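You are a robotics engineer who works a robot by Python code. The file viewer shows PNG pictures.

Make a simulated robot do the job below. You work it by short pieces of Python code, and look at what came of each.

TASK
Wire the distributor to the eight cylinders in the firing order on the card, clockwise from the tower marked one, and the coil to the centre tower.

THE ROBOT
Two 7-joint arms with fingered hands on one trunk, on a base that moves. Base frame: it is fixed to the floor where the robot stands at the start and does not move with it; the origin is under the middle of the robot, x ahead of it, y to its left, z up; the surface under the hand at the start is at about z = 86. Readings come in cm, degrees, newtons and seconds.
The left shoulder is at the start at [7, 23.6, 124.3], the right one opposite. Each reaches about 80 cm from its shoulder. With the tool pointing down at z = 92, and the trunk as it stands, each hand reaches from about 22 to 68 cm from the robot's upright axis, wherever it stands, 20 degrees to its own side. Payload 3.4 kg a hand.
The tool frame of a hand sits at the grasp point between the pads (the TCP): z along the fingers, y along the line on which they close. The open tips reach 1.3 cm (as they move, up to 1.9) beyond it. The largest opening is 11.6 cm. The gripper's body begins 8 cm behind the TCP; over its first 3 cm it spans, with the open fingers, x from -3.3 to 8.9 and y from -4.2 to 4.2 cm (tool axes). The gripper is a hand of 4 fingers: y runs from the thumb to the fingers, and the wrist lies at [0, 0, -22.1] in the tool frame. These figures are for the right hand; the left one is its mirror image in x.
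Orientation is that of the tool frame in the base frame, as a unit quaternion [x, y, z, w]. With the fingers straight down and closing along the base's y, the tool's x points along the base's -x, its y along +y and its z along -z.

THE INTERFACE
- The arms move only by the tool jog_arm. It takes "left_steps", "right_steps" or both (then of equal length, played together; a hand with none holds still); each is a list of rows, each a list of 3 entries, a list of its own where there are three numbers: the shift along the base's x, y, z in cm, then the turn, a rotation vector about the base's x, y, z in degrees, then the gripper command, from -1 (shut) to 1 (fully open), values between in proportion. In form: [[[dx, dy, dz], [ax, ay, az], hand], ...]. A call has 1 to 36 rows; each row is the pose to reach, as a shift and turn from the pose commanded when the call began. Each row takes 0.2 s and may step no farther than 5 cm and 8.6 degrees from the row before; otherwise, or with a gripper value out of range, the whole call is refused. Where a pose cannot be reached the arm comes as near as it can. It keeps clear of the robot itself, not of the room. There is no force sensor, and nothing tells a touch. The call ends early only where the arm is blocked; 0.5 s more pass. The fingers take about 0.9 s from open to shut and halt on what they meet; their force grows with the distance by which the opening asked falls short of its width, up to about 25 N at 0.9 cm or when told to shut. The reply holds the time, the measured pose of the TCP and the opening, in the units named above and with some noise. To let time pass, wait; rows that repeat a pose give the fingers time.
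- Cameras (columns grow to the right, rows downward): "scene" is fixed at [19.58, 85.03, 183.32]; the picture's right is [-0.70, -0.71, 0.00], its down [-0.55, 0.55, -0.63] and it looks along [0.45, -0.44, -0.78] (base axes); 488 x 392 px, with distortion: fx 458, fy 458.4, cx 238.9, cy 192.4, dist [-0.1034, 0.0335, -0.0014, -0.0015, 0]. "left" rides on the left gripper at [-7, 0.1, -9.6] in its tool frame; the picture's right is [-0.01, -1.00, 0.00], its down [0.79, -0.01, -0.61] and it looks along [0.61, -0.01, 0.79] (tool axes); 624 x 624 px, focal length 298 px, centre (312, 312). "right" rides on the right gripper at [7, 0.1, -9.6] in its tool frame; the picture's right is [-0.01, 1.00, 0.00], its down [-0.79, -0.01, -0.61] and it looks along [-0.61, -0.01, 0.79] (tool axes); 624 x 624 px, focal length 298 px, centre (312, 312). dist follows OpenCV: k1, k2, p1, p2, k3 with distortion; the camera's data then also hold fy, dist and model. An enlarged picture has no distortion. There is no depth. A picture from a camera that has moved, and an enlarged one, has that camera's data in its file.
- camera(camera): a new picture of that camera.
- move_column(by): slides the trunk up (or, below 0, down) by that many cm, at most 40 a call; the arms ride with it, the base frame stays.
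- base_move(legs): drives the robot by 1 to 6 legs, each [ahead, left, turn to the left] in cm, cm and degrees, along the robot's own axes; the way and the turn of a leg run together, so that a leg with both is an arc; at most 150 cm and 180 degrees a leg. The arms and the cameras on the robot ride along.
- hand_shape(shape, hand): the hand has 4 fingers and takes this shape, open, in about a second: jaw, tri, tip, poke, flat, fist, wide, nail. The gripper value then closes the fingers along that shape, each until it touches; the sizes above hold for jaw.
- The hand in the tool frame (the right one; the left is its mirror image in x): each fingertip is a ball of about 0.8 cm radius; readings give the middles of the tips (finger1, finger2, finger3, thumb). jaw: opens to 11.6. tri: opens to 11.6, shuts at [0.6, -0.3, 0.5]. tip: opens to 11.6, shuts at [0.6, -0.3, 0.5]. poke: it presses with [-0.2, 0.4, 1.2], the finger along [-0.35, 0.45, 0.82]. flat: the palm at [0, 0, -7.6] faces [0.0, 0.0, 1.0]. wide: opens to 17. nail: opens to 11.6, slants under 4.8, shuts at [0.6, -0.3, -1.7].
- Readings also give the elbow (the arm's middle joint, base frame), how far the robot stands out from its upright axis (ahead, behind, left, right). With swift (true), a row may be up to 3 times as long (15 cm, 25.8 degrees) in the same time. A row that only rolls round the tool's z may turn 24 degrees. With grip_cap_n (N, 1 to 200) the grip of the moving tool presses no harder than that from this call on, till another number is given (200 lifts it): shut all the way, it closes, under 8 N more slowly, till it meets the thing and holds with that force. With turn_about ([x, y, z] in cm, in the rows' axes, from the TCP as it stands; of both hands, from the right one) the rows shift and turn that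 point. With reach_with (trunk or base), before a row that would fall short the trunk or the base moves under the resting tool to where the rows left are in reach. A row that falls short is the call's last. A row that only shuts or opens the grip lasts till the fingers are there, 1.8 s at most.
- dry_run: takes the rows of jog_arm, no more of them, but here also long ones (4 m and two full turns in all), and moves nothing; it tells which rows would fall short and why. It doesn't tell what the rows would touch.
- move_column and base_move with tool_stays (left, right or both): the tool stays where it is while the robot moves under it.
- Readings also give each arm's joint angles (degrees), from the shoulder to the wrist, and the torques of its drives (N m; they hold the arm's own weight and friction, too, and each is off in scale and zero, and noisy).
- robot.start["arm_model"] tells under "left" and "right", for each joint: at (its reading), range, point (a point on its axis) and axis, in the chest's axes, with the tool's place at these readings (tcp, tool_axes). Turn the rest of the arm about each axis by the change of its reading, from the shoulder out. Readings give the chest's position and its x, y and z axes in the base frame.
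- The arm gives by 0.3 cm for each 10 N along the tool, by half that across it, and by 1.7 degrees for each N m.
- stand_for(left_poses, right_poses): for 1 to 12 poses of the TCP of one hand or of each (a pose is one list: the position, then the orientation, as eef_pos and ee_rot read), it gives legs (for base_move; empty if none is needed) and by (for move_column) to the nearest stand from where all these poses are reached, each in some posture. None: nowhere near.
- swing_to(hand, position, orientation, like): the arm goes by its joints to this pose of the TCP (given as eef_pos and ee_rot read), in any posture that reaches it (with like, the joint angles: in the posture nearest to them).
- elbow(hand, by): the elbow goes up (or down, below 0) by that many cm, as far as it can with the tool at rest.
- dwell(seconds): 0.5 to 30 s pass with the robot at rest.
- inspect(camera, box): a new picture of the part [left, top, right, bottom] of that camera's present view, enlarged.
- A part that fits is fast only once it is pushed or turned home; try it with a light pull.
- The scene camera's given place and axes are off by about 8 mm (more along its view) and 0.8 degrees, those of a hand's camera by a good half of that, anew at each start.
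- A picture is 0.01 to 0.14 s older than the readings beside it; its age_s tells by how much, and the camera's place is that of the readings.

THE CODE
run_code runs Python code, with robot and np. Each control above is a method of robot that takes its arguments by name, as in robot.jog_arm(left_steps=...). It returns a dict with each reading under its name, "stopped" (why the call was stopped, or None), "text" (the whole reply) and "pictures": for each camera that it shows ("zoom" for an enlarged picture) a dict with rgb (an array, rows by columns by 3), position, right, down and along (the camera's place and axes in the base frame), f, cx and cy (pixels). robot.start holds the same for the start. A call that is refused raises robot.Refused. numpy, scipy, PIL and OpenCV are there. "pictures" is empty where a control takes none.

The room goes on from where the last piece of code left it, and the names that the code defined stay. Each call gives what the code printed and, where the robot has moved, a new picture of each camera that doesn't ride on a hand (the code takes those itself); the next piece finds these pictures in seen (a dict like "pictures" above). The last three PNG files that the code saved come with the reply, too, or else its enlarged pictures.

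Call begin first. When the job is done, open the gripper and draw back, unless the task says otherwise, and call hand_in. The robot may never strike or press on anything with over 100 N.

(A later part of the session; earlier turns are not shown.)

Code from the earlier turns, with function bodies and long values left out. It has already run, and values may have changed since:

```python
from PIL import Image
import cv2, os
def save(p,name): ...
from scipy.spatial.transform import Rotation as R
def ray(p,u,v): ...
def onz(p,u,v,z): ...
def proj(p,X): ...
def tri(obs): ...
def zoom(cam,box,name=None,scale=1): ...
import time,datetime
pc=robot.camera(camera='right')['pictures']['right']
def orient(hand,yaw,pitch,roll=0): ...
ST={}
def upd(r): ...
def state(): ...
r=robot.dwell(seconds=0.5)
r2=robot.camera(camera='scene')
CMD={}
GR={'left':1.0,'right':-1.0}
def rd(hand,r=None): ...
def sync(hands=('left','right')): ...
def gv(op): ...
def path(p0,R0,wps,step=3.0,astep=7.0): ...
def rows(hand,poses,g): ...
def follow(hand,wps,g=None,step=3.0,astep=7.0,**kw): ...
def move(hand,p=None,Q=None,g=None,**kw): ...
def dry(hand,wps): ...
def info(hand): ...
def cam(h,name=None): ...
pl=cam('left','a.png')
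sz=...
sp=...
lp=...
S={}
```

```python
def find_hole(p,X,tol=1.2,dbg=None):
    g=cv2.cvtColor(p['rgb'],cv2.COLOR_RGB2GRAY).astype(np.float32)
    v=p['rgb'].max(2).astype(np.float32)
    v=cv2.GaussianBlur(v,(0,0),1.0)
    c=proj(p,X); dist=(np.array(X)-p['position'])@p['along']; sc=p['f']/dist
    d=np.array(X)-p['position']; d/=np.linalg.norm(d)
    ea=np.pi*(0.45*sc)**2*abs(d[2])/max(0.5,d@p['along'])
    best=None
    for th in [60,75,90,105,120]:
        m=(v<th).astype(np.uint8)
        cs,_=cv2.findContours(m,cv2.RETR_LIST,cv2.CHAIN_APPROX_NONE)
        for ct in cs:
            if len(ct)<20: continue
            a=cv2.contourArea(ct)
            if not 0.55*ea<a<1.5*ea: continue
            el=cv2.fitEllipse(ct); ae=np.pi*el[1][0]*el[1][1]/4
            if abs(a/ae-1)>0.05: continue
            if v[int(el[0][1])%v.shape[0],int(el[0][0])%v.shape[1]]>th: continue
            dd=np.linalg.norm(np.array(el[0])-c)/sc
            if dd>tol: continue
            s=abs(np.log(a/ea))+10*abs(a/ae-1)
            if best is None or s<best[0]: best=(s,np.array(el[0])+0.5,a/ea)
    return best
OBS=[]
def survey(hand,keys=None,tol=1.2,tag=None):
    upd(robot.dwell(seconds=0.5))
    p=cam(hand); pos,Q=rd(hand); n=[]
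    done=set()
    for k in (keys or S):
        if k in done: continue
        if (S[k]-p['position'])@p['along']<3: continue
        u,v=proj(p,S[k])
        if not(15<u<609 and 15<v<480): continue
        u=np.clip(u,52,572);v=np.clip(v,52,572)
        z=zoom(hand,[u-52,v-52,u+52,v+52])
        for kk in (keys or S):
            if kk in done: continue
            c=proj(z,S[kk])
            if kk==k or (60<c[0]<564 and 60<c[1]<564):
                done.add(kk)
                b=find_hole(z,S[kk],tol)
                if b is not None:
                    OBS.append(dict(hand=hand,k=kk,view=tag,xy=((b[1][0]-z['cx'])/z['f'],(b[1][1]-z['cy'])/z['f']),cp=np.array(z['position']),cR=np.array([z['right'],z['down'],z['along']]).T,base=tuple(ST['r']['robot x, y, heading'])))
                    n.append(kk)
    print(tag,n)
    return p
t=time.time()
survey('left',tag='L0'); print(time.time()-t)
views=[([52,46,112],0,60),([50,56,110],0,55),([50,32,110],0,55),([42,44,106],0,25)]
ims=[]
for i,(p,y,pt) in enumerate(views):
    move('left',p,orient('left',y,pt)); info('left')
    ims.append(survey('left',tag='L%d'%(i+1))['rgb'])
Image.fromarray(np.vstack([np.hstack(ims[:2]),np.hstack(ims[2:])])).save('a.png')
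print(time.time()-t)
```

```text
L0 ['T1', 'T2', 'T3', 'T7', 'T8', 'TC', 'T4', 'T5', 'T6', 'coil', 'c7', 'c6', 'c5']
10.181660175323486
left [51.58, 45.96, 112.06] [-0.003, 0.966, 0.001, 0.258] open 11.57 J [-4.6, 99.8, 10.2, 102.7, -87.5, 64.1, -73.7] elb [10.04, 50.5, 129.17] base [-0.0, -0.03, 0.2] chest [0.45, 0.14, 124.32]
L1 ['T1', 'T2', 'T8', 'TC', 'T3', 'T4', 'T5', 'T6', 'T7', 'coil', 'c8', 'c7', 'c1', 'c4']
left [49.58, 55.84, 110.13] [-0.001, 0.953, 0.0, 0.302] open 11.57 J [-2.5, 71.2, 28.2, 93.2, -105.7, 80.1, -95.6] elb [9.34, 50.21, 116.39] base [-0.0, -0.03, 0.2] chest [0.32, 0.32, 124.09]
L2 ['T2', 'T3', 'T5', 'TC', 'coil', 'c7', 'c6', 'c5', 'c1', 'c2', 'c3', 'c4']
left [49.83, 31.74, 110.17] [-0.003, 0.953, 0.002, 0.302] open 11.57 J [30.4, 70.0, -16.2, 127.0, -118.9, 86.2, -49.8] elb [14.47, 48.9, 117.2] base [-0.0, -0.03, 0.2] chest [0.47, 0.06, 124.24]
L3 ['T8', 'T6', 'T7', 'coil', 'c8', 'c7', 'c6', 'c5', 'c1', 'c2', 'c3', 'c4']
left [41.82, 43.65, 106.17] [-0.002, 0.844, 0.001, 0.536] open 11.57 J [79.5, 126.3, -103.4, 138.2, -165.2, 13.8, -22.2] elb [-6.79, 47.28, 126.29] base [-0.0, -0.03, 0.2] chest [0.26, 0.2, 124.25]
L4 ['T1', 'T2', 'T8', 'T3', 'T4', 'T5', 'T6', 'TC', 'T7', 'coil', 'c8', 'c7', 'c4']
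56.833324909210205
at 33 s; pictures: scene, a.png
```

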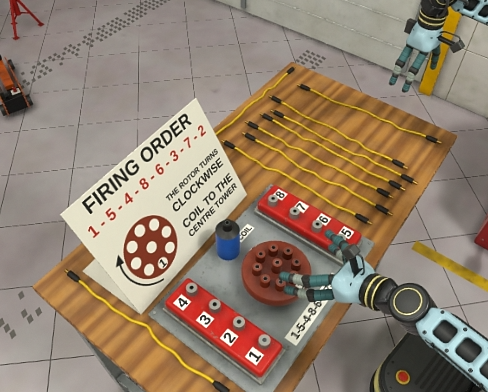

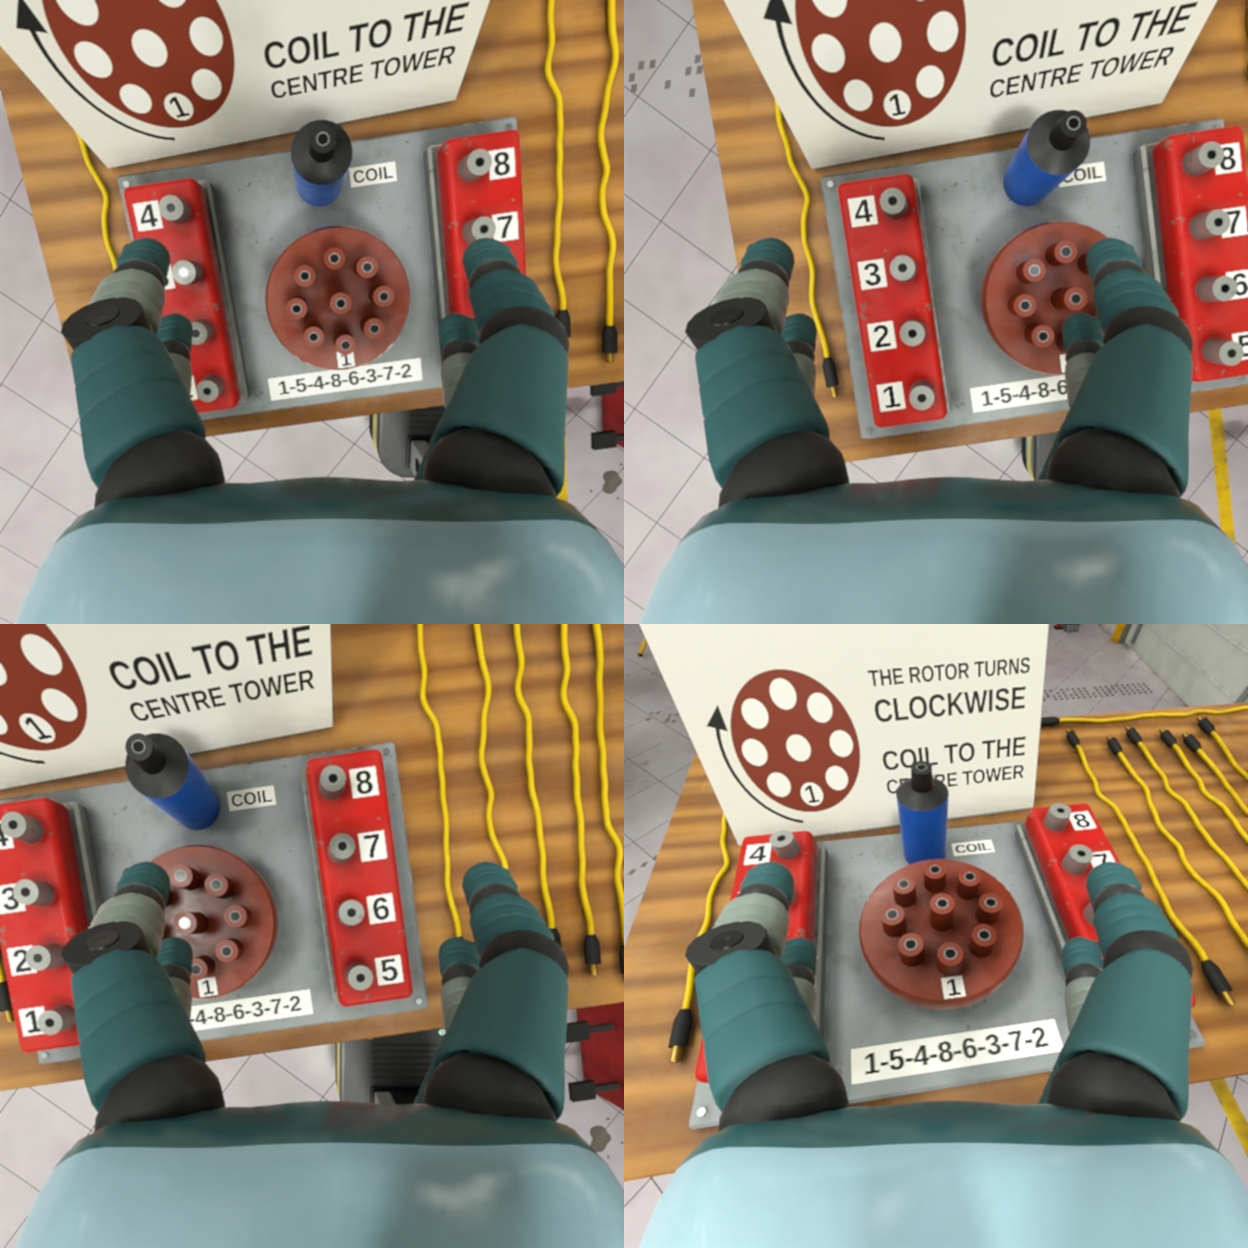

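```python
views=[([48,46,110],-45,40),([50,44,112],-90,55),([48,40,112],40,50),([48,42,116],0,75)]
ims=[]
for i,(p,y,pt) in enumerate(views):
    d=dry('left',[(p,orient('left',y,pt))]); 
    if 'every row' not in d: print(d); continue
    move('left',p,orient('left',y,pt)); info('left')
    ims.append(survey('left',tag='L%d'%(i+5))['rgb'])
from scipy.optimize import least_squares
def bundle(obs,hands=('left',),vs=0.05):
    keys=list(S); views=sorted({o['view'] for o in obs})
    x0=np.concatenate([np.concatenate([S[k] for k in keys]),np.zeros(7*len(hands)),np.zeros(6*len(views))])
    nk=3*len(keys); nh=7*len(hands)
    ki=np.array([keys.index(o['k']) for o in obs]); hi=np.array([hands.index(o['hand']) for o in obs]); vi=np.array([views.index(o['view']) for o in obs])
    cp=np.array([o['cp'] for o in obs]); cR=np.array([o['cR'] for o in obs]); xy=np.array([o['xy'] for o in obs])
    def res(x,full=False):
        P=x[:nk].reshape(-1,3)[ki]; H=x[nk:nk+nh].reshape(-1,7); V=x[nk+nh:].reshape(-1,6)
        d=np.einsum('nji,nj->ni',cR,P-cp)-H[hi,:3]-V[vi,:3]
        d=R.from_rotvec(np.radians(H[hi,3:6]+V[vi,3:])).inv().apply(d)
        e=(d[:,:2]/d[:,2:]*(1+H[hi,6:7])-xy)*d[:,2:]
        if full: return e
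        return np.concatenate([e.ravel()/0.015,(V[:,:3]/vs).ravel(),(V[:,3:]/0.1).ravel(),(H[:,:3]/0.6).ravel(),(H[:,3:6]/0.7).ravel(),H[:,6]/0.002])
    s=least_squares(res,x0,loss='soft_l1')
    x=s.x; e=res(x,True)
    print('rms',np.sqrt((e**2).mean()),'max',np.abs(e).max())
    return {k:x[3*i:3*i+3] for i,k in enumerate(keys)},x[nk:nk+nh].reshape(-1,7),dict(zip(views,x[nk+nh:].reshape(-1,6))),e
S2,H,V,e=bundle(OBS)
for k in S2: print(k,S2[k])
print(H.round(4).tolist())
for k in V: print(k,V[k])
while len(ims)<4: ims.append(ims[0]*0)
Image.fromarray(np.vstack([np.hstack(ims[:2]),np.hstack(ims[2:])])).save('a.png')
```

```text
left [47.85, 46.06, 110.26] [0.345, 0.837, -0.163, 0.392] open 11.57 J [-14.1, 134.3, -34.4, 91.6, -150.1, -55.5, -23.1] elb [13.54, 44.41, 141.09] base [-0.0, -0.03, 0.2] chest [0.29, 0.12, 124.35]
L5 ['T1', 'T2', 'T8', 'TC', 'T3', 'T4', 'T5', 'T6', 'coil', 'c8', 'c7', 'c6', 'c5']
left [49.8, 44.09, 112.13] [0.674, 0.674, -0.214, 0.214] open 11.57 J [-46.0, 143.4, -13.0, 53.7, -165.3, -91.8, -35.9] elb [24.4, 40.32, 137.22] base [-0.0, -0.03, 0.2] chest [0.29, 0.12, 124.35]
L6 ['T1', 'T2', 'T8', 'T3', 'T4', 'T5', 'T6', 'T7', 'TC', 'c8', 'c7', 'c6', 'c5', 'c1', 'c2', 'c4']
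left hand would fall short: row 2, 3 (row 2: joint 2, 5 at its end (1 is at the shoulder); short by 0.9 cm and 21.0 degrees; another posture of the arm reaches the last pose; with reach_with the robot looks for a place from which the rows are in reach)
left fingertips at the last pose, as now bent (base frame): [[44.9, 46.1, 113.0], [42.7, 44.2, 110.6], [51.2, 34.1, 110.6], [53.4, 36.0, 113.0]]
left hand would fall short: row 1, 2 (row 1: joint 2, 5 at its end (1 is at the shoulder); short by 1.4 cm and 23.0 degrees; another posture of the arm reaches the last pose; with reach_with the robot looks for a place from which the rows are in reach)
left fingertips at the last pose, as now bent (base frame): [[49.7, 48.5, 116.2], [46.1, 48.5, 115.2], [46.1, 35.3, 115.2], [49.8, 35.3, 116.2]]
rms 0.005506833388550017 max 0.06568799560695175
T1 [45.52 42.66 94.71]
T2 [46.35 45.93 94.71]
T3 [49.24 47.67 94.71]
T4 [52.52 46.85 94.71]
T5 [54.25 43.95 94.71]
T6 [53.43 40.67 94.7 ]
T7 [50.53 38.95 94.71]
T8 [47.26 39.77 94.71]
TC [49.89 43.31 95.51]
coil [63.56 45.33 98.73]
c8 [63.63 29.83 93.72]
c7 [57.28 28.9  93.71]
c6 [50.94 27.96 93.71]
c5 [44.59 27.02 93.7 ]
c1 [40.11 57.36 93.72]
c2 [46.44 58.3  93.72]
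c3 [52.8  59.24 93.72]
c4 [59.15 60.17 93.72]
[[-0.1461, 0.0276, -0.5825, -0.2368, -0.0878, 0.4841, -0.0005]]
L0 [-0.01  0.01 -0.02 -0.04 -0.02 -0.  ]
L1 [ 0.09 -0.08  0.09  0.04  0.06 -0.01]
L2 [-0.02  0.02 -0.08 -0.02  0.03  0.04]
L3 [-0.01  0.01  0.03 -0.01 -0.04 -0.01]
L4 [ 0.01 -0.   -0.02  0.01  0.   -0.16]
L5 [-0.01  0.   -0.    0.01 -0.04  0.09]
L6 [-0.    0.    0.01  0.    0.01  0.01]
at 38 s; pictures: scene, a.png
```

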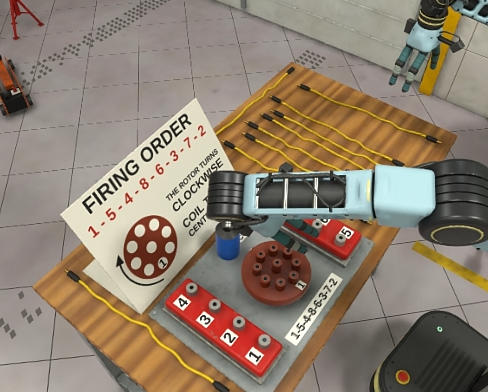

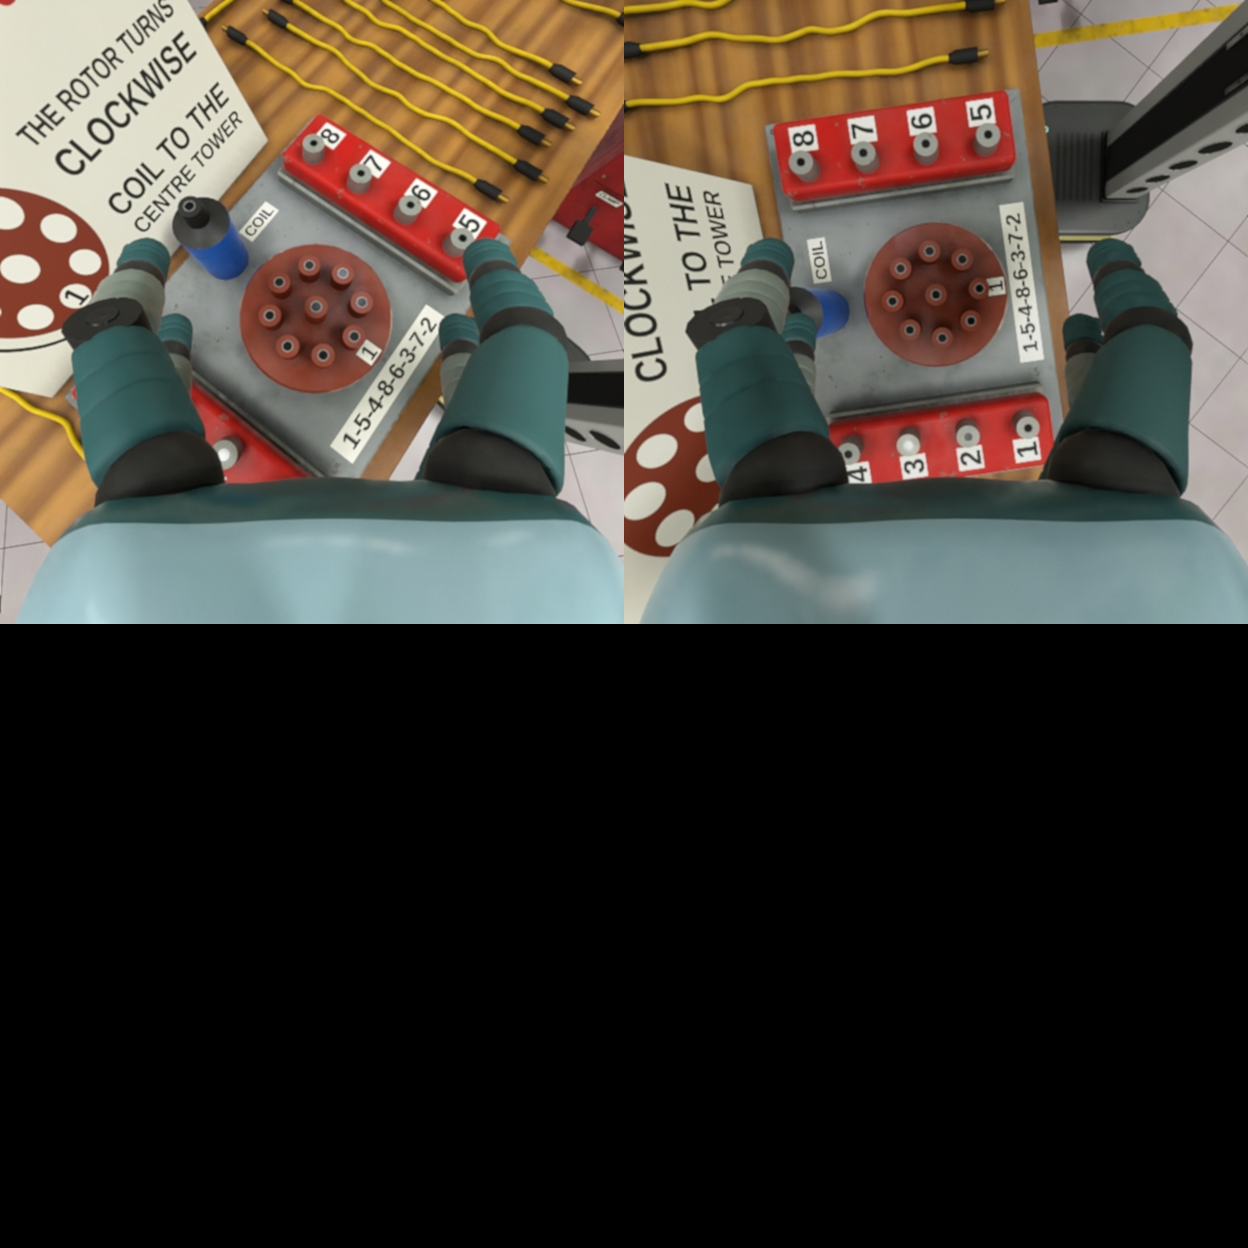

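```python
S=S2; HC={'left':H[0].copy()}
AM=robot.start['arm_model']
def chest(r=None):
    r=r or ST['r']; return np.array(r['chest position'],float),np.array(r['chest axes'],float).T
def rotm(a,t):
    K=np.array([[0,-a[2],a[1]],[a[2],0,-a[0]],[-a[1],a[0],0]]); return np.eye(3)+np.sin(t)*K+(1-np.cos(t))*K@K
for h in AM:
    m=AM[h]; m['ax']=np.array(m['axis'])/np.linalg.norm(m['axis'],axis=1)[:,None]; m['pt']=np.array(m['point']); m['T']=R.from_matrix(np.array(m['tool_axes']).T).as_matrix(); m['lo'],m['hi']=np.array(m['range']).T
def fk(h,q,ch=None):
    m=AM[h]; c,C=ch if ch is not None else chest()
    Rm=C.copy(); t=c.copy(); pts=[];axs=[]
    for i in range(7):
        pts.append(Rm@m['pt'][i]+t); axs.append(Rm@m['ax'][i])
        Ri=rotm(m['ax'][i],np.radians(q[i]-m['at'][i]))
        t=t+Rm@(m['pt'][i]-Ri@m['pt'][i]); Rm=Rm@Ri
    return Rm@np.array(m['tcp'])+t,Rm@m['T'],np.array(pts),np.array(axs)
def ik(h,p,Q,q0,ch=None,it=60,mid=0.0,margin=3):
    m=AM[h]; q=np.array(q0,float); M=Q.as_matrix(); c=(m['lo']+m['hi'])/2; w=(m['hi']-m['lo'])/2
    for _ in range(it):
        P,T,pts,axs=fk(h,q,ch)
        e=np.concatenate([(np.array(p)-P)/20,R.from_matrix(M@T.T).as_rotvec()])
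        if np.linalg.norm(e)<1e-3 and mid==0: break
        J=np.vstack([np.cross(axs,P-pts).T/20,axs.T])
        Jp=J.T@np.linalg.inv(J@J.T+1e-3*np.eye(6))
        dq=Jp@e
        if mid: dq+=(np.eye(7)-Jp@J)@(-mid*((q-c)/w)**5)
        dq*=min(1,0.4/max(np.abs(dq).max(),1e-9))
        q=np.clip(q+np.degrees(dq),m['lo']+margin,m['hi']-margin)
    P,T,pts,axs=fk(h,q,ch)
    return q,np.linalg.norm(p-P),np.degrees(R.from_matrix(M@T.T).magnitude()),pts
def ikall(h,p,Q,ch=None,n=14,seed=0):
    rg=np.random.default_rng(seed); m=AM[h]; out=[]
    for i in range(n):
        q,e,ea,pts=ik(h,p,Q,rg.uniform(m['lo']*0.8,m['hi']*0.8),ch,it=50,mid=0.5)
        q,e,ea,pts=ik(h,p,Q,q,ch,it=15)
        if e<0.2 and ea<0.5 and all(np.abs(q-o[1]).max()>25 for o in out):
            out.append((np.minimum(q-m['lo'],m['hi']-q).min(),q,pts[3]))
    return sorted(out,key=lambda o:-o[0])
for h in AM:
    P,T,pts,_=fk(h,ST['r'][h+'_joint angles']); print(P,rd(h)[0],np.degrees((R.from_matrix(T)*rd(h)[1].inv()).magnitude()),pts[3])
def mkch(x,y,hd,z): return np.array([x,y,z],float),rotm([0,0,1],np.radians(hd))
for st in [(0,0,0,124),(2,40,8,124),(2,40,8,112),(10,30,8,120)]:
    ch=mkch(*st); print('stand',st)
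    for h in ['left','right']:
        for nm,p,Q in [('T5',S['T5']+[0,0,4],orient(h,8,0)),('T1',S['T1']+[0,0,4],orient(h,8,0)),('pick',np.array([50,12,87.]),orient(h,8,90))]:
            print(' ',h,nm,[(int(o[0]),o[1].round().astype(int).tolist(),o[2].round().astype(int).tolist()) for o in ikall(h,p,Q,ch,n=8)[:2]])
```

```text
[ 49.45  43.91 112.47] [ 49.84  44.06 112.13] 0.2623151031720151 [ 24.46  40.47 137.3 ]
[ 55.34 -11.17 115.07] [ 55.7  -11.01 114.89] 0.14456242465804434 [ 33.65 -29.89 126.84]
stand (0, 0, 0, 124)
  left T5 [(39, [-15, 20, 18, 104, -122, 6, -124], [3, 34, 99]), (39, [9, 79, -49, 104, -63, -48, -130], [10, 50, 117])]
  left T1 [(25, [2, 92, -59, 119, -65, -66, -125], [8, 51, 122]), (25, [-37, 20, 22, 119, 33, 2, 85], [-6, 34, 102])]
  left pick [(40, [76, 29, -97, 82, -101, 75, -27], [31, 34, 118]), (8, [34, 9, -32, 82, 25, -107, 129], [24, 26, 103])]
  right T5 []
  right T1 []
  right pick []
stand (2, 40, 8, 124)
  left T5 [(17, [68, 6, -116, 93, -22, -98, -155], [30, 68, 113]), (3, [5, -3, -50, 93, -81, -51, 169], [10, 61, 97])]
  left T1 [(5, [54, 9, -112, 105, -38, -108, -167], [27, 69, 107]), (3, [-4, 4, -61, 105, -86, -61, 169], [5, 64, 97])]
  left pick []
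  right T5 [(15, [66, 20, -115, 104, -30, -96, -156], [37, 14, 112]), (7, [-6, 1, -39, 104, -81, -39, 165], [11, 19, 97])]
  right T1 [(3, [50, 25, -108, 116, -47, -102, -169], [32, 11, 106]), (3, [-39, -20, -29, 116, -135, -16, -167], [-3, 26, 103])]
  right pick [(40, [59, 68, -79, 101, -105, 75, -57], [26, -5, 118]), (6, [-60, 133, 19, 101, -72, 41, -58], [32, 1, 131])]
stand (2, 40, 8, 112)
  left T5 [(16, [10, -6, -50, 109, -64, -59, 144], [13, 60, 86]), (13, [106, -2, -126, 109, 14, -101, -140], [32, 65, 118])]
  left T1 [(20, [-2, -3, -60, 121, -75, -64, 143], [6, 61, 85]), (4, [118, -17, -128, 121, 35, -111, -122], [30, 58, 123])]
  left pick []
  right T5 [(20, [1, -2, -40, 120, -58, -50, 135], [14, 21, 85]), (13, [105, 12, -128, 120, 5, -101, -142], [39, 18, 117])]
  right T1 [(10, [-13, 3, -50, 133, -71, -53, 138], [8, 18, 85]), (3, [122, -10, -135, 133, 31, -111, -115], [34, 27, 125])]
  right pick [(27, [80, 74, -84, 108, -94, 88, -56], [26, -6, 110]), (22, [-39, 125, 20, 108, -69, 61, -60], [27, -3, 123])]
stand (10, 30, 8, 120)
  left T5 [(18, [-23, 3, -35, 126, -78, -34, 153], [5, 53, 94]), (7, [64, 33, -114, 126, -38, -103, -165], [33, 70, 108])]
  left T1 [(9, [-28, 21, -50, 134, 89, 51, -13], [2, 60, 96]), (7, [-56, -11, -33, 134, -139, -15, -164], [-6, 44, 103])]
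  left pick []
  right T5 [(9, [3, -5, -62, 100, -81, -63, 162], [22, 13, 93]), (3, [76, -6, -120, 100, -9, -112, -153], [45, 17, 112])]
  right T1 [(9, [-4, 0, -73, 108, -89, -72, 162], [18, 10, 93])]
  right pick [(20, [68, 66, -87, 124, -107, 81, -31], [36, -14, 115]), (11, [-55, 135, 26, 124, -87, 47, -26], [40, -8, 130])]
at 38 s; pictures: none, as the robot has not moved
```

```python
def swing(hand,p,Q,like=None):
    kw={} if like is None else dict(like=[float(a) for a in like])
    r=upd(robot.swing_to(hand=hand,position=[float(a) for a in p],orientation=[float(a) for a in Q.as_quat()],**kw))
    CMD[hand]=(np.array(p,float),Q)
    if r.get('stopped') or np.linalg.norm(rd(hand)[0]-p)>1: print(r['text']); sync([hand])
    info(hand)
move('left',[46,44,118]); info('left')
swing('left',[48,44,112],orient('left',8.4,0),like=[9,79,-49,104,-63,-48,-130])
move('left',g=gv(1.5))
for p,y,pt in [([48,18,108],90,30),([44,22,106],70,30),([50,25,108],60,50),([45,20,106],90,0)]:
    print(p,y,pt,dry('right',[(p,orient('right',y,pt))]).split('\n')[0])
    print([(int(o[0]),o[1].round().astype(int).tolist(),o[2].round().astype(int).tolist()) for o in ikall('right',np.array(p,float),orient('right',y,pt),n=8)[:3]])
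```

```text
left [45.98, 44.15, 118.25] [0.671, 0.675, -0.216, 0.22] open 11.57 J [-31.8, 145.9, -21.8, 62.5, -165.2, -95.2, -36.0] elb [20.82, 40.01, 141.57] base [-0.0, -0.03, 0.2] chest [0.32, 0.11, 124.35]
left [48.08, 44.12, 111.91] [-0.052, 0.706, 0.052, 0.705] open 11.58 J [12.5, 115.4, -54.2, 133.5, -48.4, -57.9, -122.5] elb [7.0, 49.52, 134.01] base [-0.0, -0.03, 0.2] chest [0.35, 0.09, 124.35]
[48, 18, 108] 90 30 every row is in reach
[(35, [67, 13, -70, 83, -83, 48, -126], [33, -27, 115])]
[44, 22, 106] 70 30 every row is in reach
[(31, [68, 11, -82, 100, -132, 40, -65], [33, -26, 115])]
[50, 25, 108] 60 50 right hand would fall short: row 2, 3 (row 2: joint 3, 7 at its end (1 is at the shoulder); short by 6.0 cm and 21.0 degrees; another posture of the arm reaches the last pose; with reach_with the robot looks for a place from which the rows are in reach)
[(13, [92, -9, -92, 68, -101, 51, -67], [34, -16, 125])]
[45, 20, 106] 90 0 every row is in reach
[(37, [79, 14, -109, 82, 40, 29, 127], [33, -28, 118]), (28, [86, 11, -118, 82, -124, -34, -61], [34, -26, 121]), (9, [31, 2, -44, 82, -80, 47, -162], [23, -23, 102])]
at 44 s; pictures: scene
```

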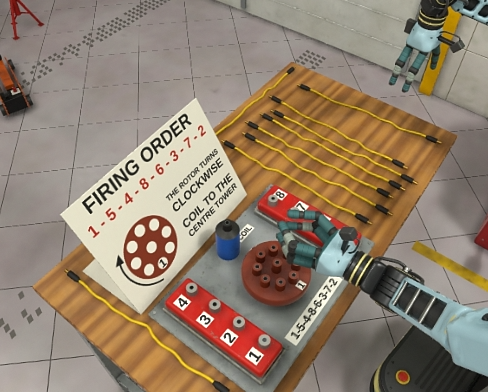

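```python
swing('right',[44,20,110],orient('right',80,20),like=[68,11,-82,100,-132,40,-65])
p=survey('right',tag='R0'); save(p,'a.png')
u,v=proj(p,[38,43,112])
z=zoom('right',[max(0,u-150),max(0,v-150),max(0,u-150)+300,max(0,v-150)+300],'b.png',1.5)
cam('left','c.png');
```

```text
right [44.13, 20.01, 109.96] [0.628, 0.525, 0.44, -0.37] open 11.61 J [72.9, 19.8, -84.1, 102.0, -108.1, 23.2, -87.4] elb [32.68, -30.37, 116.74] base [-0.0, -0.03, 0.2] chest [0.29, 0.1, 124.15]
R0 ['T1', 'T2', 'T3', 'T8', 'TC', 'T4', 'T5', 'T6', 'T7', 'coil', 'c7', 'c6', 'c2', 'c3', 'c4']
at 49 s; pictures: scene, a.png, b.png, c.png
```

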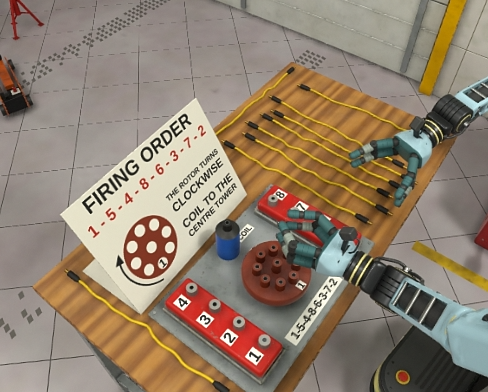

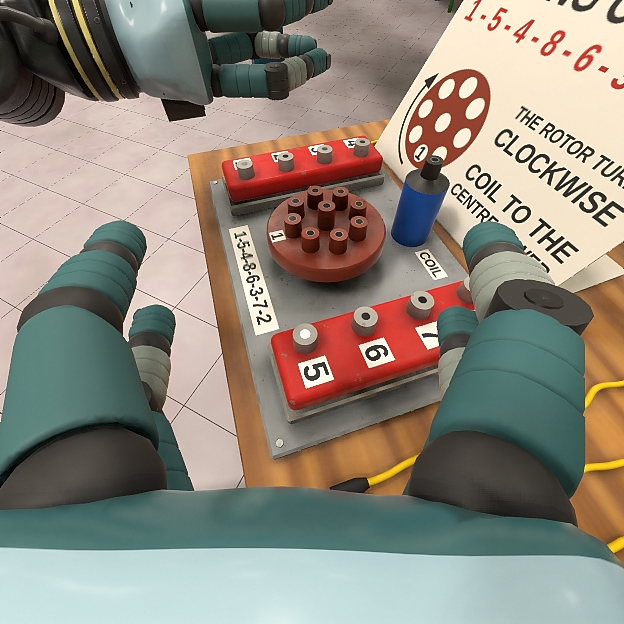

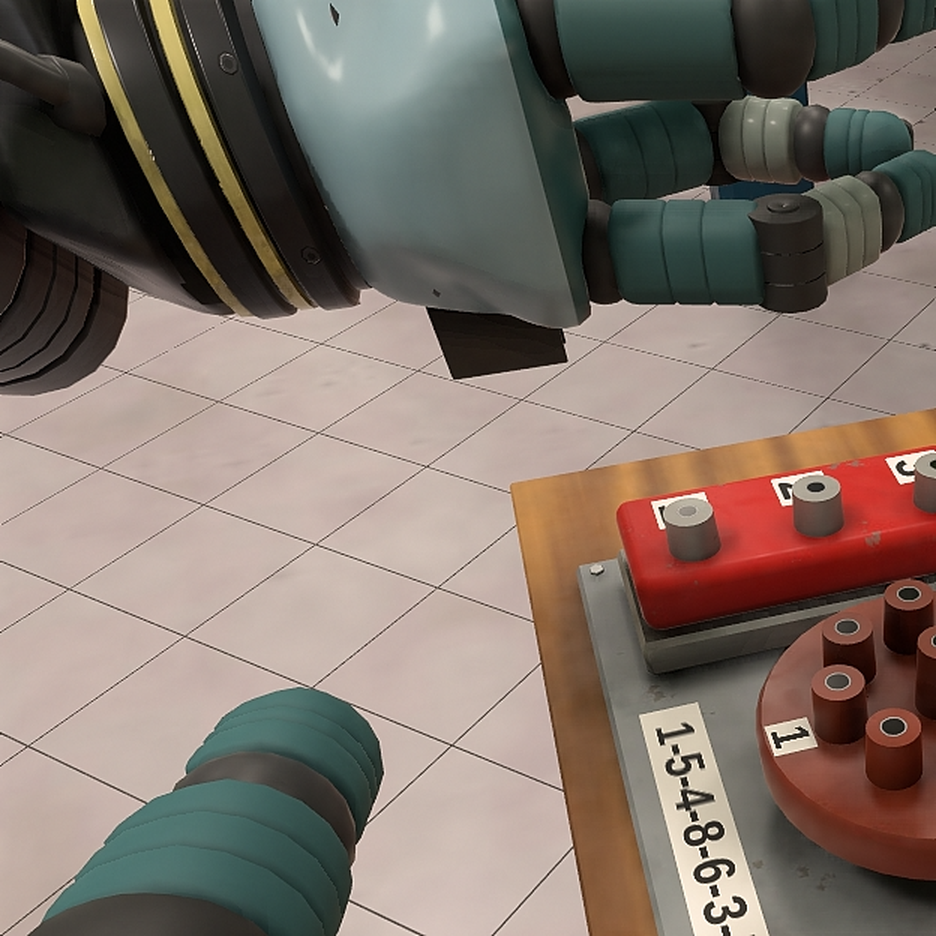

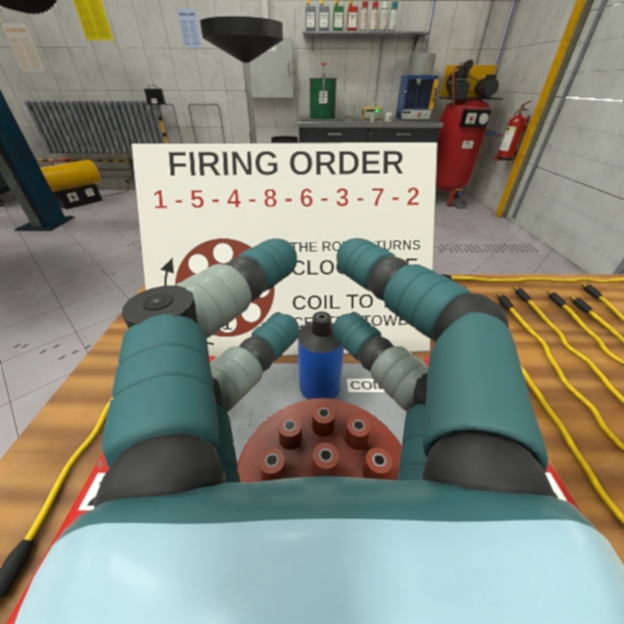

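```python
pL,QL=rd('left')
def ontool(p,u,v,pos,Q,axis,val):
    o,d=ray(p,u,v); o=Q.inv().apply(o-pos); d=Q.inv().apply(d); return o+d*(val-o[axis])/d[axis]
for nm,(u,v),yy in [('box',(453,378),1.4),('box',(567,362),1.4),('ring',(240,315),0),('ring',(360,300),0),('wrist',(40,393),0),('knuckle',(795,310),-3.9),('palm',(578,325),-3.5)]:
    print(nm,ontool(z,u/1.5,v/1.5,pL,QL,1,-abs(yy) if nm=='box' else yy))
move('left',[38,56,116],orient('left',8.4,20)); info('left')
ims=[]
for i,(p,y,pt) in enumerate([([44,28,108],80,40),([48,28,110],100,55),([42,26,104],65,25),([44,26,114],90,70)]):
    d=dry('right',[(p,orient('right',y,pt))])
    if 'every row' not in d: print(d); continue
    move('right',p,orient('right',y,pt)); info('right')
    ims.append(survey('right',tag='R%d'%(i+1))['rgb'])
S2,H,V,e=bundle(OBS,('left','right'))
for k in S2: print(k,S2[k],S2[k]-S[k])
print(H.round(4).tolist())
for k in V: print(k,V[k])
while len(ims)<4: ims.append(ims[0]*0)
Image.fromarray(np.vstack([np.hstack(ims[:2]),np.hstack(ims[2:])])).save('a.png')
```

```text
box [  3.8   -1.4  -12.26]
box [ 3.87 -1.4  -9.38]
ring [  2.3    0.   -16.59]
ring [  2.36   0.   -13.83]
wrist [  3.24   0.   -21.69]
knuckle [ 2.54 -3.9  -3.73]
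palm [ 2.27 -3.5  -8.91]
left [38.05, 55.91, 116.0] [-0.06, 0.817, 0.042, 0.572] open 1.53 J [33.5, 145.7, -73.3, 127.3, -94.7, -23.8, -63.3] elb [-3.99, 41.46, 142.47] base [-0.0, -0.03, 0.2] chest [0.23, 0.22, 124.36]
right [43.84, 28.16, 108.03] [0.694, 0.581, 0.326, -0.272] open 11.61 J [82.7, -4.6, -86.1, 78.1, -100.6, 42.6, -86.7] elb [33.92, -18.71, 120.99] base [-0.0, -0.03, 0.2] chest [0.17, 0.19, 124.45]
R1 ['T1', 'T2', 'T3', 'T4', 'TC', 'T5', 'T6', 'T7', 'coil', 'c6', 'c5', 'c2', 'c3', 'c4']
right hand would fall short: row 1 (row 1: joint 2 at its end (1 is at the shoulder); short by 0.7 cm and 4.0 degrees; no clear posture reaches the last pose from here; it does with the base 10.0 cm ahead and 0.0 to the left; it does with the tool turned by [12.0, -7.0, -6.0] degrees about the base axes; with reach_with the robot looks for a place from which the rows are in reach)
right fingertips at the last pose, as now bent (base frame): [[54.2, 31.0, 110.7], [54.7, 27.9, 108.5], [41.7, 25.6, 108.5], [41.2, 28.7, 110.7]]
right [41.99, 26.1, 103.94] [0.712, 0.453, 0.453, -0.288] open 11.61 J [64.7, 4.1, -87.8, 97.6, -156.5, 38.8, -43.2] elb [31.69, -23.01, 112.65] base [-0.0, -0.03, 0.2] chest [0.16, 0.15, 124.45]
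R3 ['T1', 'T2', 'T8', 'TC', 'T3', 'T4', 'T5', 'T6', 'T7', 'coil', 'c6', 'c5', 'c1', 'c2', 'c3', 'c4']
right hand would fall short: row 1 (row 1: joint 2 at its end (1 is at the shoulder); short by 0.8 cm and 4.0 degrees; no clear posture reaches the last pose from here; it does with the base 10.0 cm ahead and 0.0 to the left; it does with the tool turned by [15.0, 0.0, 0.0] degrees about the base axes; with reach_with the robot looks for a place from which the rows are in reach)
right fingertips at the last pose, as now bent (base frame): [[50.6, 28.0, 114.2], [50.6, 24.4, 112.9], [37.4, 24.4, 112.9], [37.4, 28.0, 114.2]]
rms 0.0050296387984234475 max 0.07272503206606248
T1 [45.54 42.68 94.77] [0.01 0.02 0.05]
T2 [46.36 45.95 94.77] [0.01 0.01 0.06]
T3 [49.25 47.68 94.76] [0.01 0.01 0.06]
T4 [52.52 46.86 94.77] [0.   0.01 0.06]
T5 [54.25 43.97 94.77] [0.   0.01 0.05]
T6 [53.43 40.69 94.76] [0.   0.02 0.06]
T7 [50.54 38.97 94.76] [0.01 0.02 0.05]
T8 [47.27 39.79 94.76] [0.01 0.02 0.05]
TC [49.89 43.32 95.56] [0.01 0.02 0.05]
coil [63.56 45.34 98.78] [-0.    0.01  0.05]
c8 [63.62 29.86 93.76] [-0.01  0.03  0.05]
c7 [57.28 28.93 93.76] [-0.    0.03  0.05]
c6 [50.94 27.99 93.75] [0.01 0.03 0.05]
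c5 [44.6  27.05 93.75] [0.01 0.03 0.05]
c1 [40.13 57.36 93.78] [0.02 0.   0.05]
c2 [46.47 58.3  93.77] [ 0.02 -0.    0.06]
c3 [52.81 59.23 93.78] [ 0.01 -0.    0.06]
c4 [59.14 60.17 93.78] [-0.   -0.01  0.06]
[[-0.1511, 0.0189, -0.6069, -0.2403, -0.1054, 0.4888, -0.0002], [0.2568, 0.65, 0.3469, 0.2344, -0.1372, -0.6846, -0.0004]]
L0 [-0.01  0.02 -0.02 -0.05 -0.03 -0.01]
L1 [ 0.09 -0.07  0.09  0.05  0.06 -0.02]
L2 [-0.01  0.02 -0.09 -0.02  0.03  0.04]
L3 [-0.02  0.01  0.03  0.   -0.04 -0.01]
L4 [ 0.01 -0.03 -0.01  0.02  0.   -0.15]
L5 [-0.02  0.   -0.01  0.01 -0.04  0.09]
L6 [ 0.    0.01  0.01 -0.01  0.02  0.01]
R0 [ 0.   -0.02 -0.03  0.   -0.02 -0.  ]
R1 [-0.01 -0.02  0.15 -0.   -0.02 -0.04]
R3 [ 0.01  0.06 -0.03  0.01  0.04  0.03]
at 54 s; pictures: scene, a.png
```

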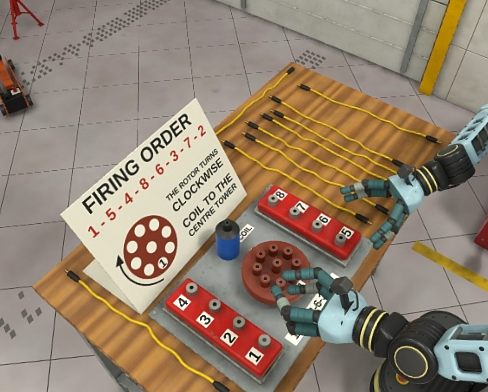

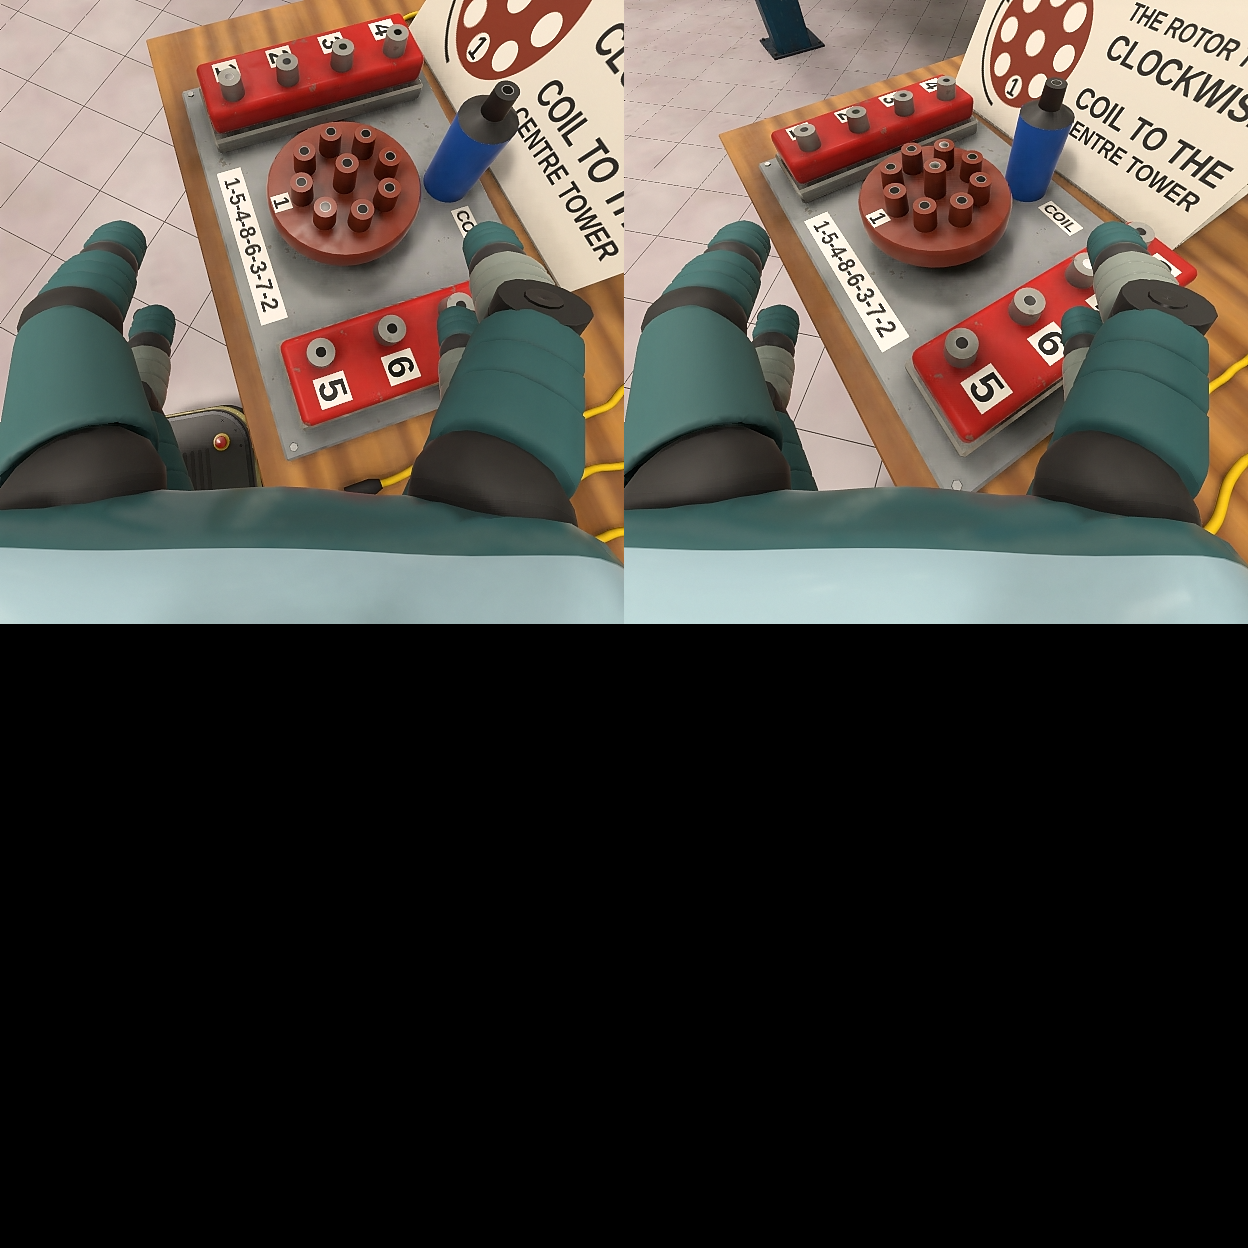

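```python
S=S2; HC={'left':H[0].copy(),'right':H[1].copy()}
def fix(p,h):
    if h not in HC or p.get('fixed'): return p
    p=dict(p); C=np.array([p['right'],p['down'],p['along']]).T; C=R.from_matrix(C).as_matrix()
    p['position']=np.array(p['position'])+C@HC[h][:3]
    C=C@R.from_rotvec(np.radians(HC[h][3:6])).as_matrix()
    p['right'],p['down'],p['along']=C.T; p['fixed']=True; p['cam']=h
    return p
def cam(h,name=None):
    p=fix(robot.camera(camera=h)['pictures'][h],h)
    if name: save(p,name)
    return p
def zoomraw(h,box): return robot.inspect(camera=h,box=[int(b) for b in box])['pictures']['zoom']
def zoom(h,box,name=None,scale=1):
    p=fix(zoomraw(h,box),h)
    if name:
        im=Image.fromarray(p['rgb'])
        if scale!=1: im=im.resize((int(im.width*scale),int(im.height*scale)),Image.LANCZOS)
        im.save(name)
    return p
def zat(h,X,size=104,name=None,scale=1,p=None):
    p=p or cam(h)
    if h=='scene':
        d=np.array(X)-p['position']; xy=np.array([d@p['right'],d@p['down']])/(d@p['along']); r2=xy@xy
        u,v=xy*(1-0.1034*r2+0.0335*r2*r2)*458+[238.9,192.4]; W,Hh=488,392; w=size; hh=int(size*392/488)
    else: u,v=proj(p,X); W=Hh=624; w=hh=size
    l=int(np.clip(u-w/2,0,W-w)); t=int(np.clip(v-hh/2,0,Hh-hh))
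    return zoom(h,[l,t,l+w,t+hh],name,scale)
move('left',[30,50,120],orient('left',8.4,30)); info('left')
move('right',[44,5,112],orient('right',70,45)); info('right')
so=[]
for ks in [['TC','T1','T2','T3','T4','T5','T6','T7','T8'],['coil'],['c8','c7'],['c6','c5'],['c1','c2'],['c3','c4']]:
    z=zat('scene',np.mean([S[k] for k in ks],0),82)
    for k in ks:
        b=find_hole(z,S[k],1.6)
        if b is not None: so.append((k,(b[1][0]-z['cx'])/z['f'],(b[1][1]-z['cy'])/z['f']))
C0=R.from_matrix(np.array([z['right'],z['down'],z['along']]).T).as_matrix(); c0=np.array(z['position'])
def rs(x):
    d=np.array([S[k] for k,_,_ in so])-c0; d=d@C0-x[:3]; d=R.from_rotvec(np.radians(x[3:])).inv().apply(d)
    return np.concatenate([((d[:,:2]/d[:,2:]-np.array([s[1:] for s in so]))*d[:,2:]).ravel()/0.02,x/1.0])
s=least_squares(rs,np.zeros(6),loss='soft_l1'); print(len(so),s.x,np.abs(s.fun[:-6]).max()*0.02); HC['scene']=s.x
pr=cam('right','a.png')
zs=zat('scene',[47,12,86.7],82,'b.png',2)
zr=zat('right',[47,13,86.7],104,'c.png')
```

```text
OFF left 8.675073486720445 7.752935991256559 
 time_s: 54.8
left_eef_pos: [36.54, 54.73, 116.82]
left_ee_rot: [-0.062, 0.828, 0.04, 0.556]
left_opening: 1.53
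left_shape: jaw
left_fingertips: [[-1.84, 1.56, 0.44], [1.91, 1.57, 0.37], [1.91, -1.62, 0.47], [-1.93, -1.59, 0.5]]
left_joint angles: [52.4, 146.9, -76.8, 130.9, -133.7, -8.7, -30.5]
left_joint torques: [-1.06, 5.09, 4.34, -2.09, 0.08, -0.32, -0.04]
left_elbow: [-9.73, 40.58, 137.98]
left hand out of reach, approached as far as the arm can: row 1 (row 1: joint 2 at its end (1 is at the shoulder); short by 0.6 cm and 1.0 degrees)
right_eef_pos: [41.98, 26.21, 103.74]
right_ee_rot: [0.711, 0.453, 0.453, -0.289]
right_opening: 11.61
right_shape: jaw
right_fingertips: [[1.94, 6.62, 0.55], [-1.86, 6.65, 0.5], [-1.92, -6.66, 0.53], [1.87, -6.56, 0.47]]
right_joint angles: [64.7, 4.1, -87.8, 97.5, -156.4, 38.7, -43.3]
right_joint torques: [14.55, -2.83, 7.02, 3.61, -0.55, -0.51, 0.03]
right_elbow: [31.69, -23.01, 112.65]
left joints allow a turn about the tool's z of: [170.0, -210.0]
trunk travel left (down, up): [-75.0, 19.0]
robot x, y, heading: [-0.0, -0.03, 0.2]
stands out: [49.8, 26.3, 59.9, 29.5]
chest position: [0.18, 0.17, 124.44]
chest axes: [[1.0, -0.0001, -0.0016], [0.0001, 1.0, -0.0019], [0.0016, 0.0019, 1.0]]
left [36.54, 54.73, 116.82] [-0.062, 0.828, 0.04, 0.556] open 1.53 J [52.4, 146.9, -76.8, 130.9, -133.7, -8.7, -30.5] elb [-9.73, 40.58, 137.98] base [-0.0, -0.03, 0.2] chest [0.18, 0.17, 124.44]
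right [43.95, 5.03, 111.97] [0.756, 0.531, 0.314, -0.22] open 11.61 J [89.1, 39.8, -83.6, 118.7, -96.0, 50.9, -78.6] elb [29.8, -38.94, 124.41] base [-0.0, -0.03, 0.2] chest [0.15, 0.14, 124.61]
16 [ 0.53  0.46  0.65 -0.02 -0.4  -0.32] 0.014404820615228407
at 58 s; pictures: scene, a.png, b.png, c.png
```

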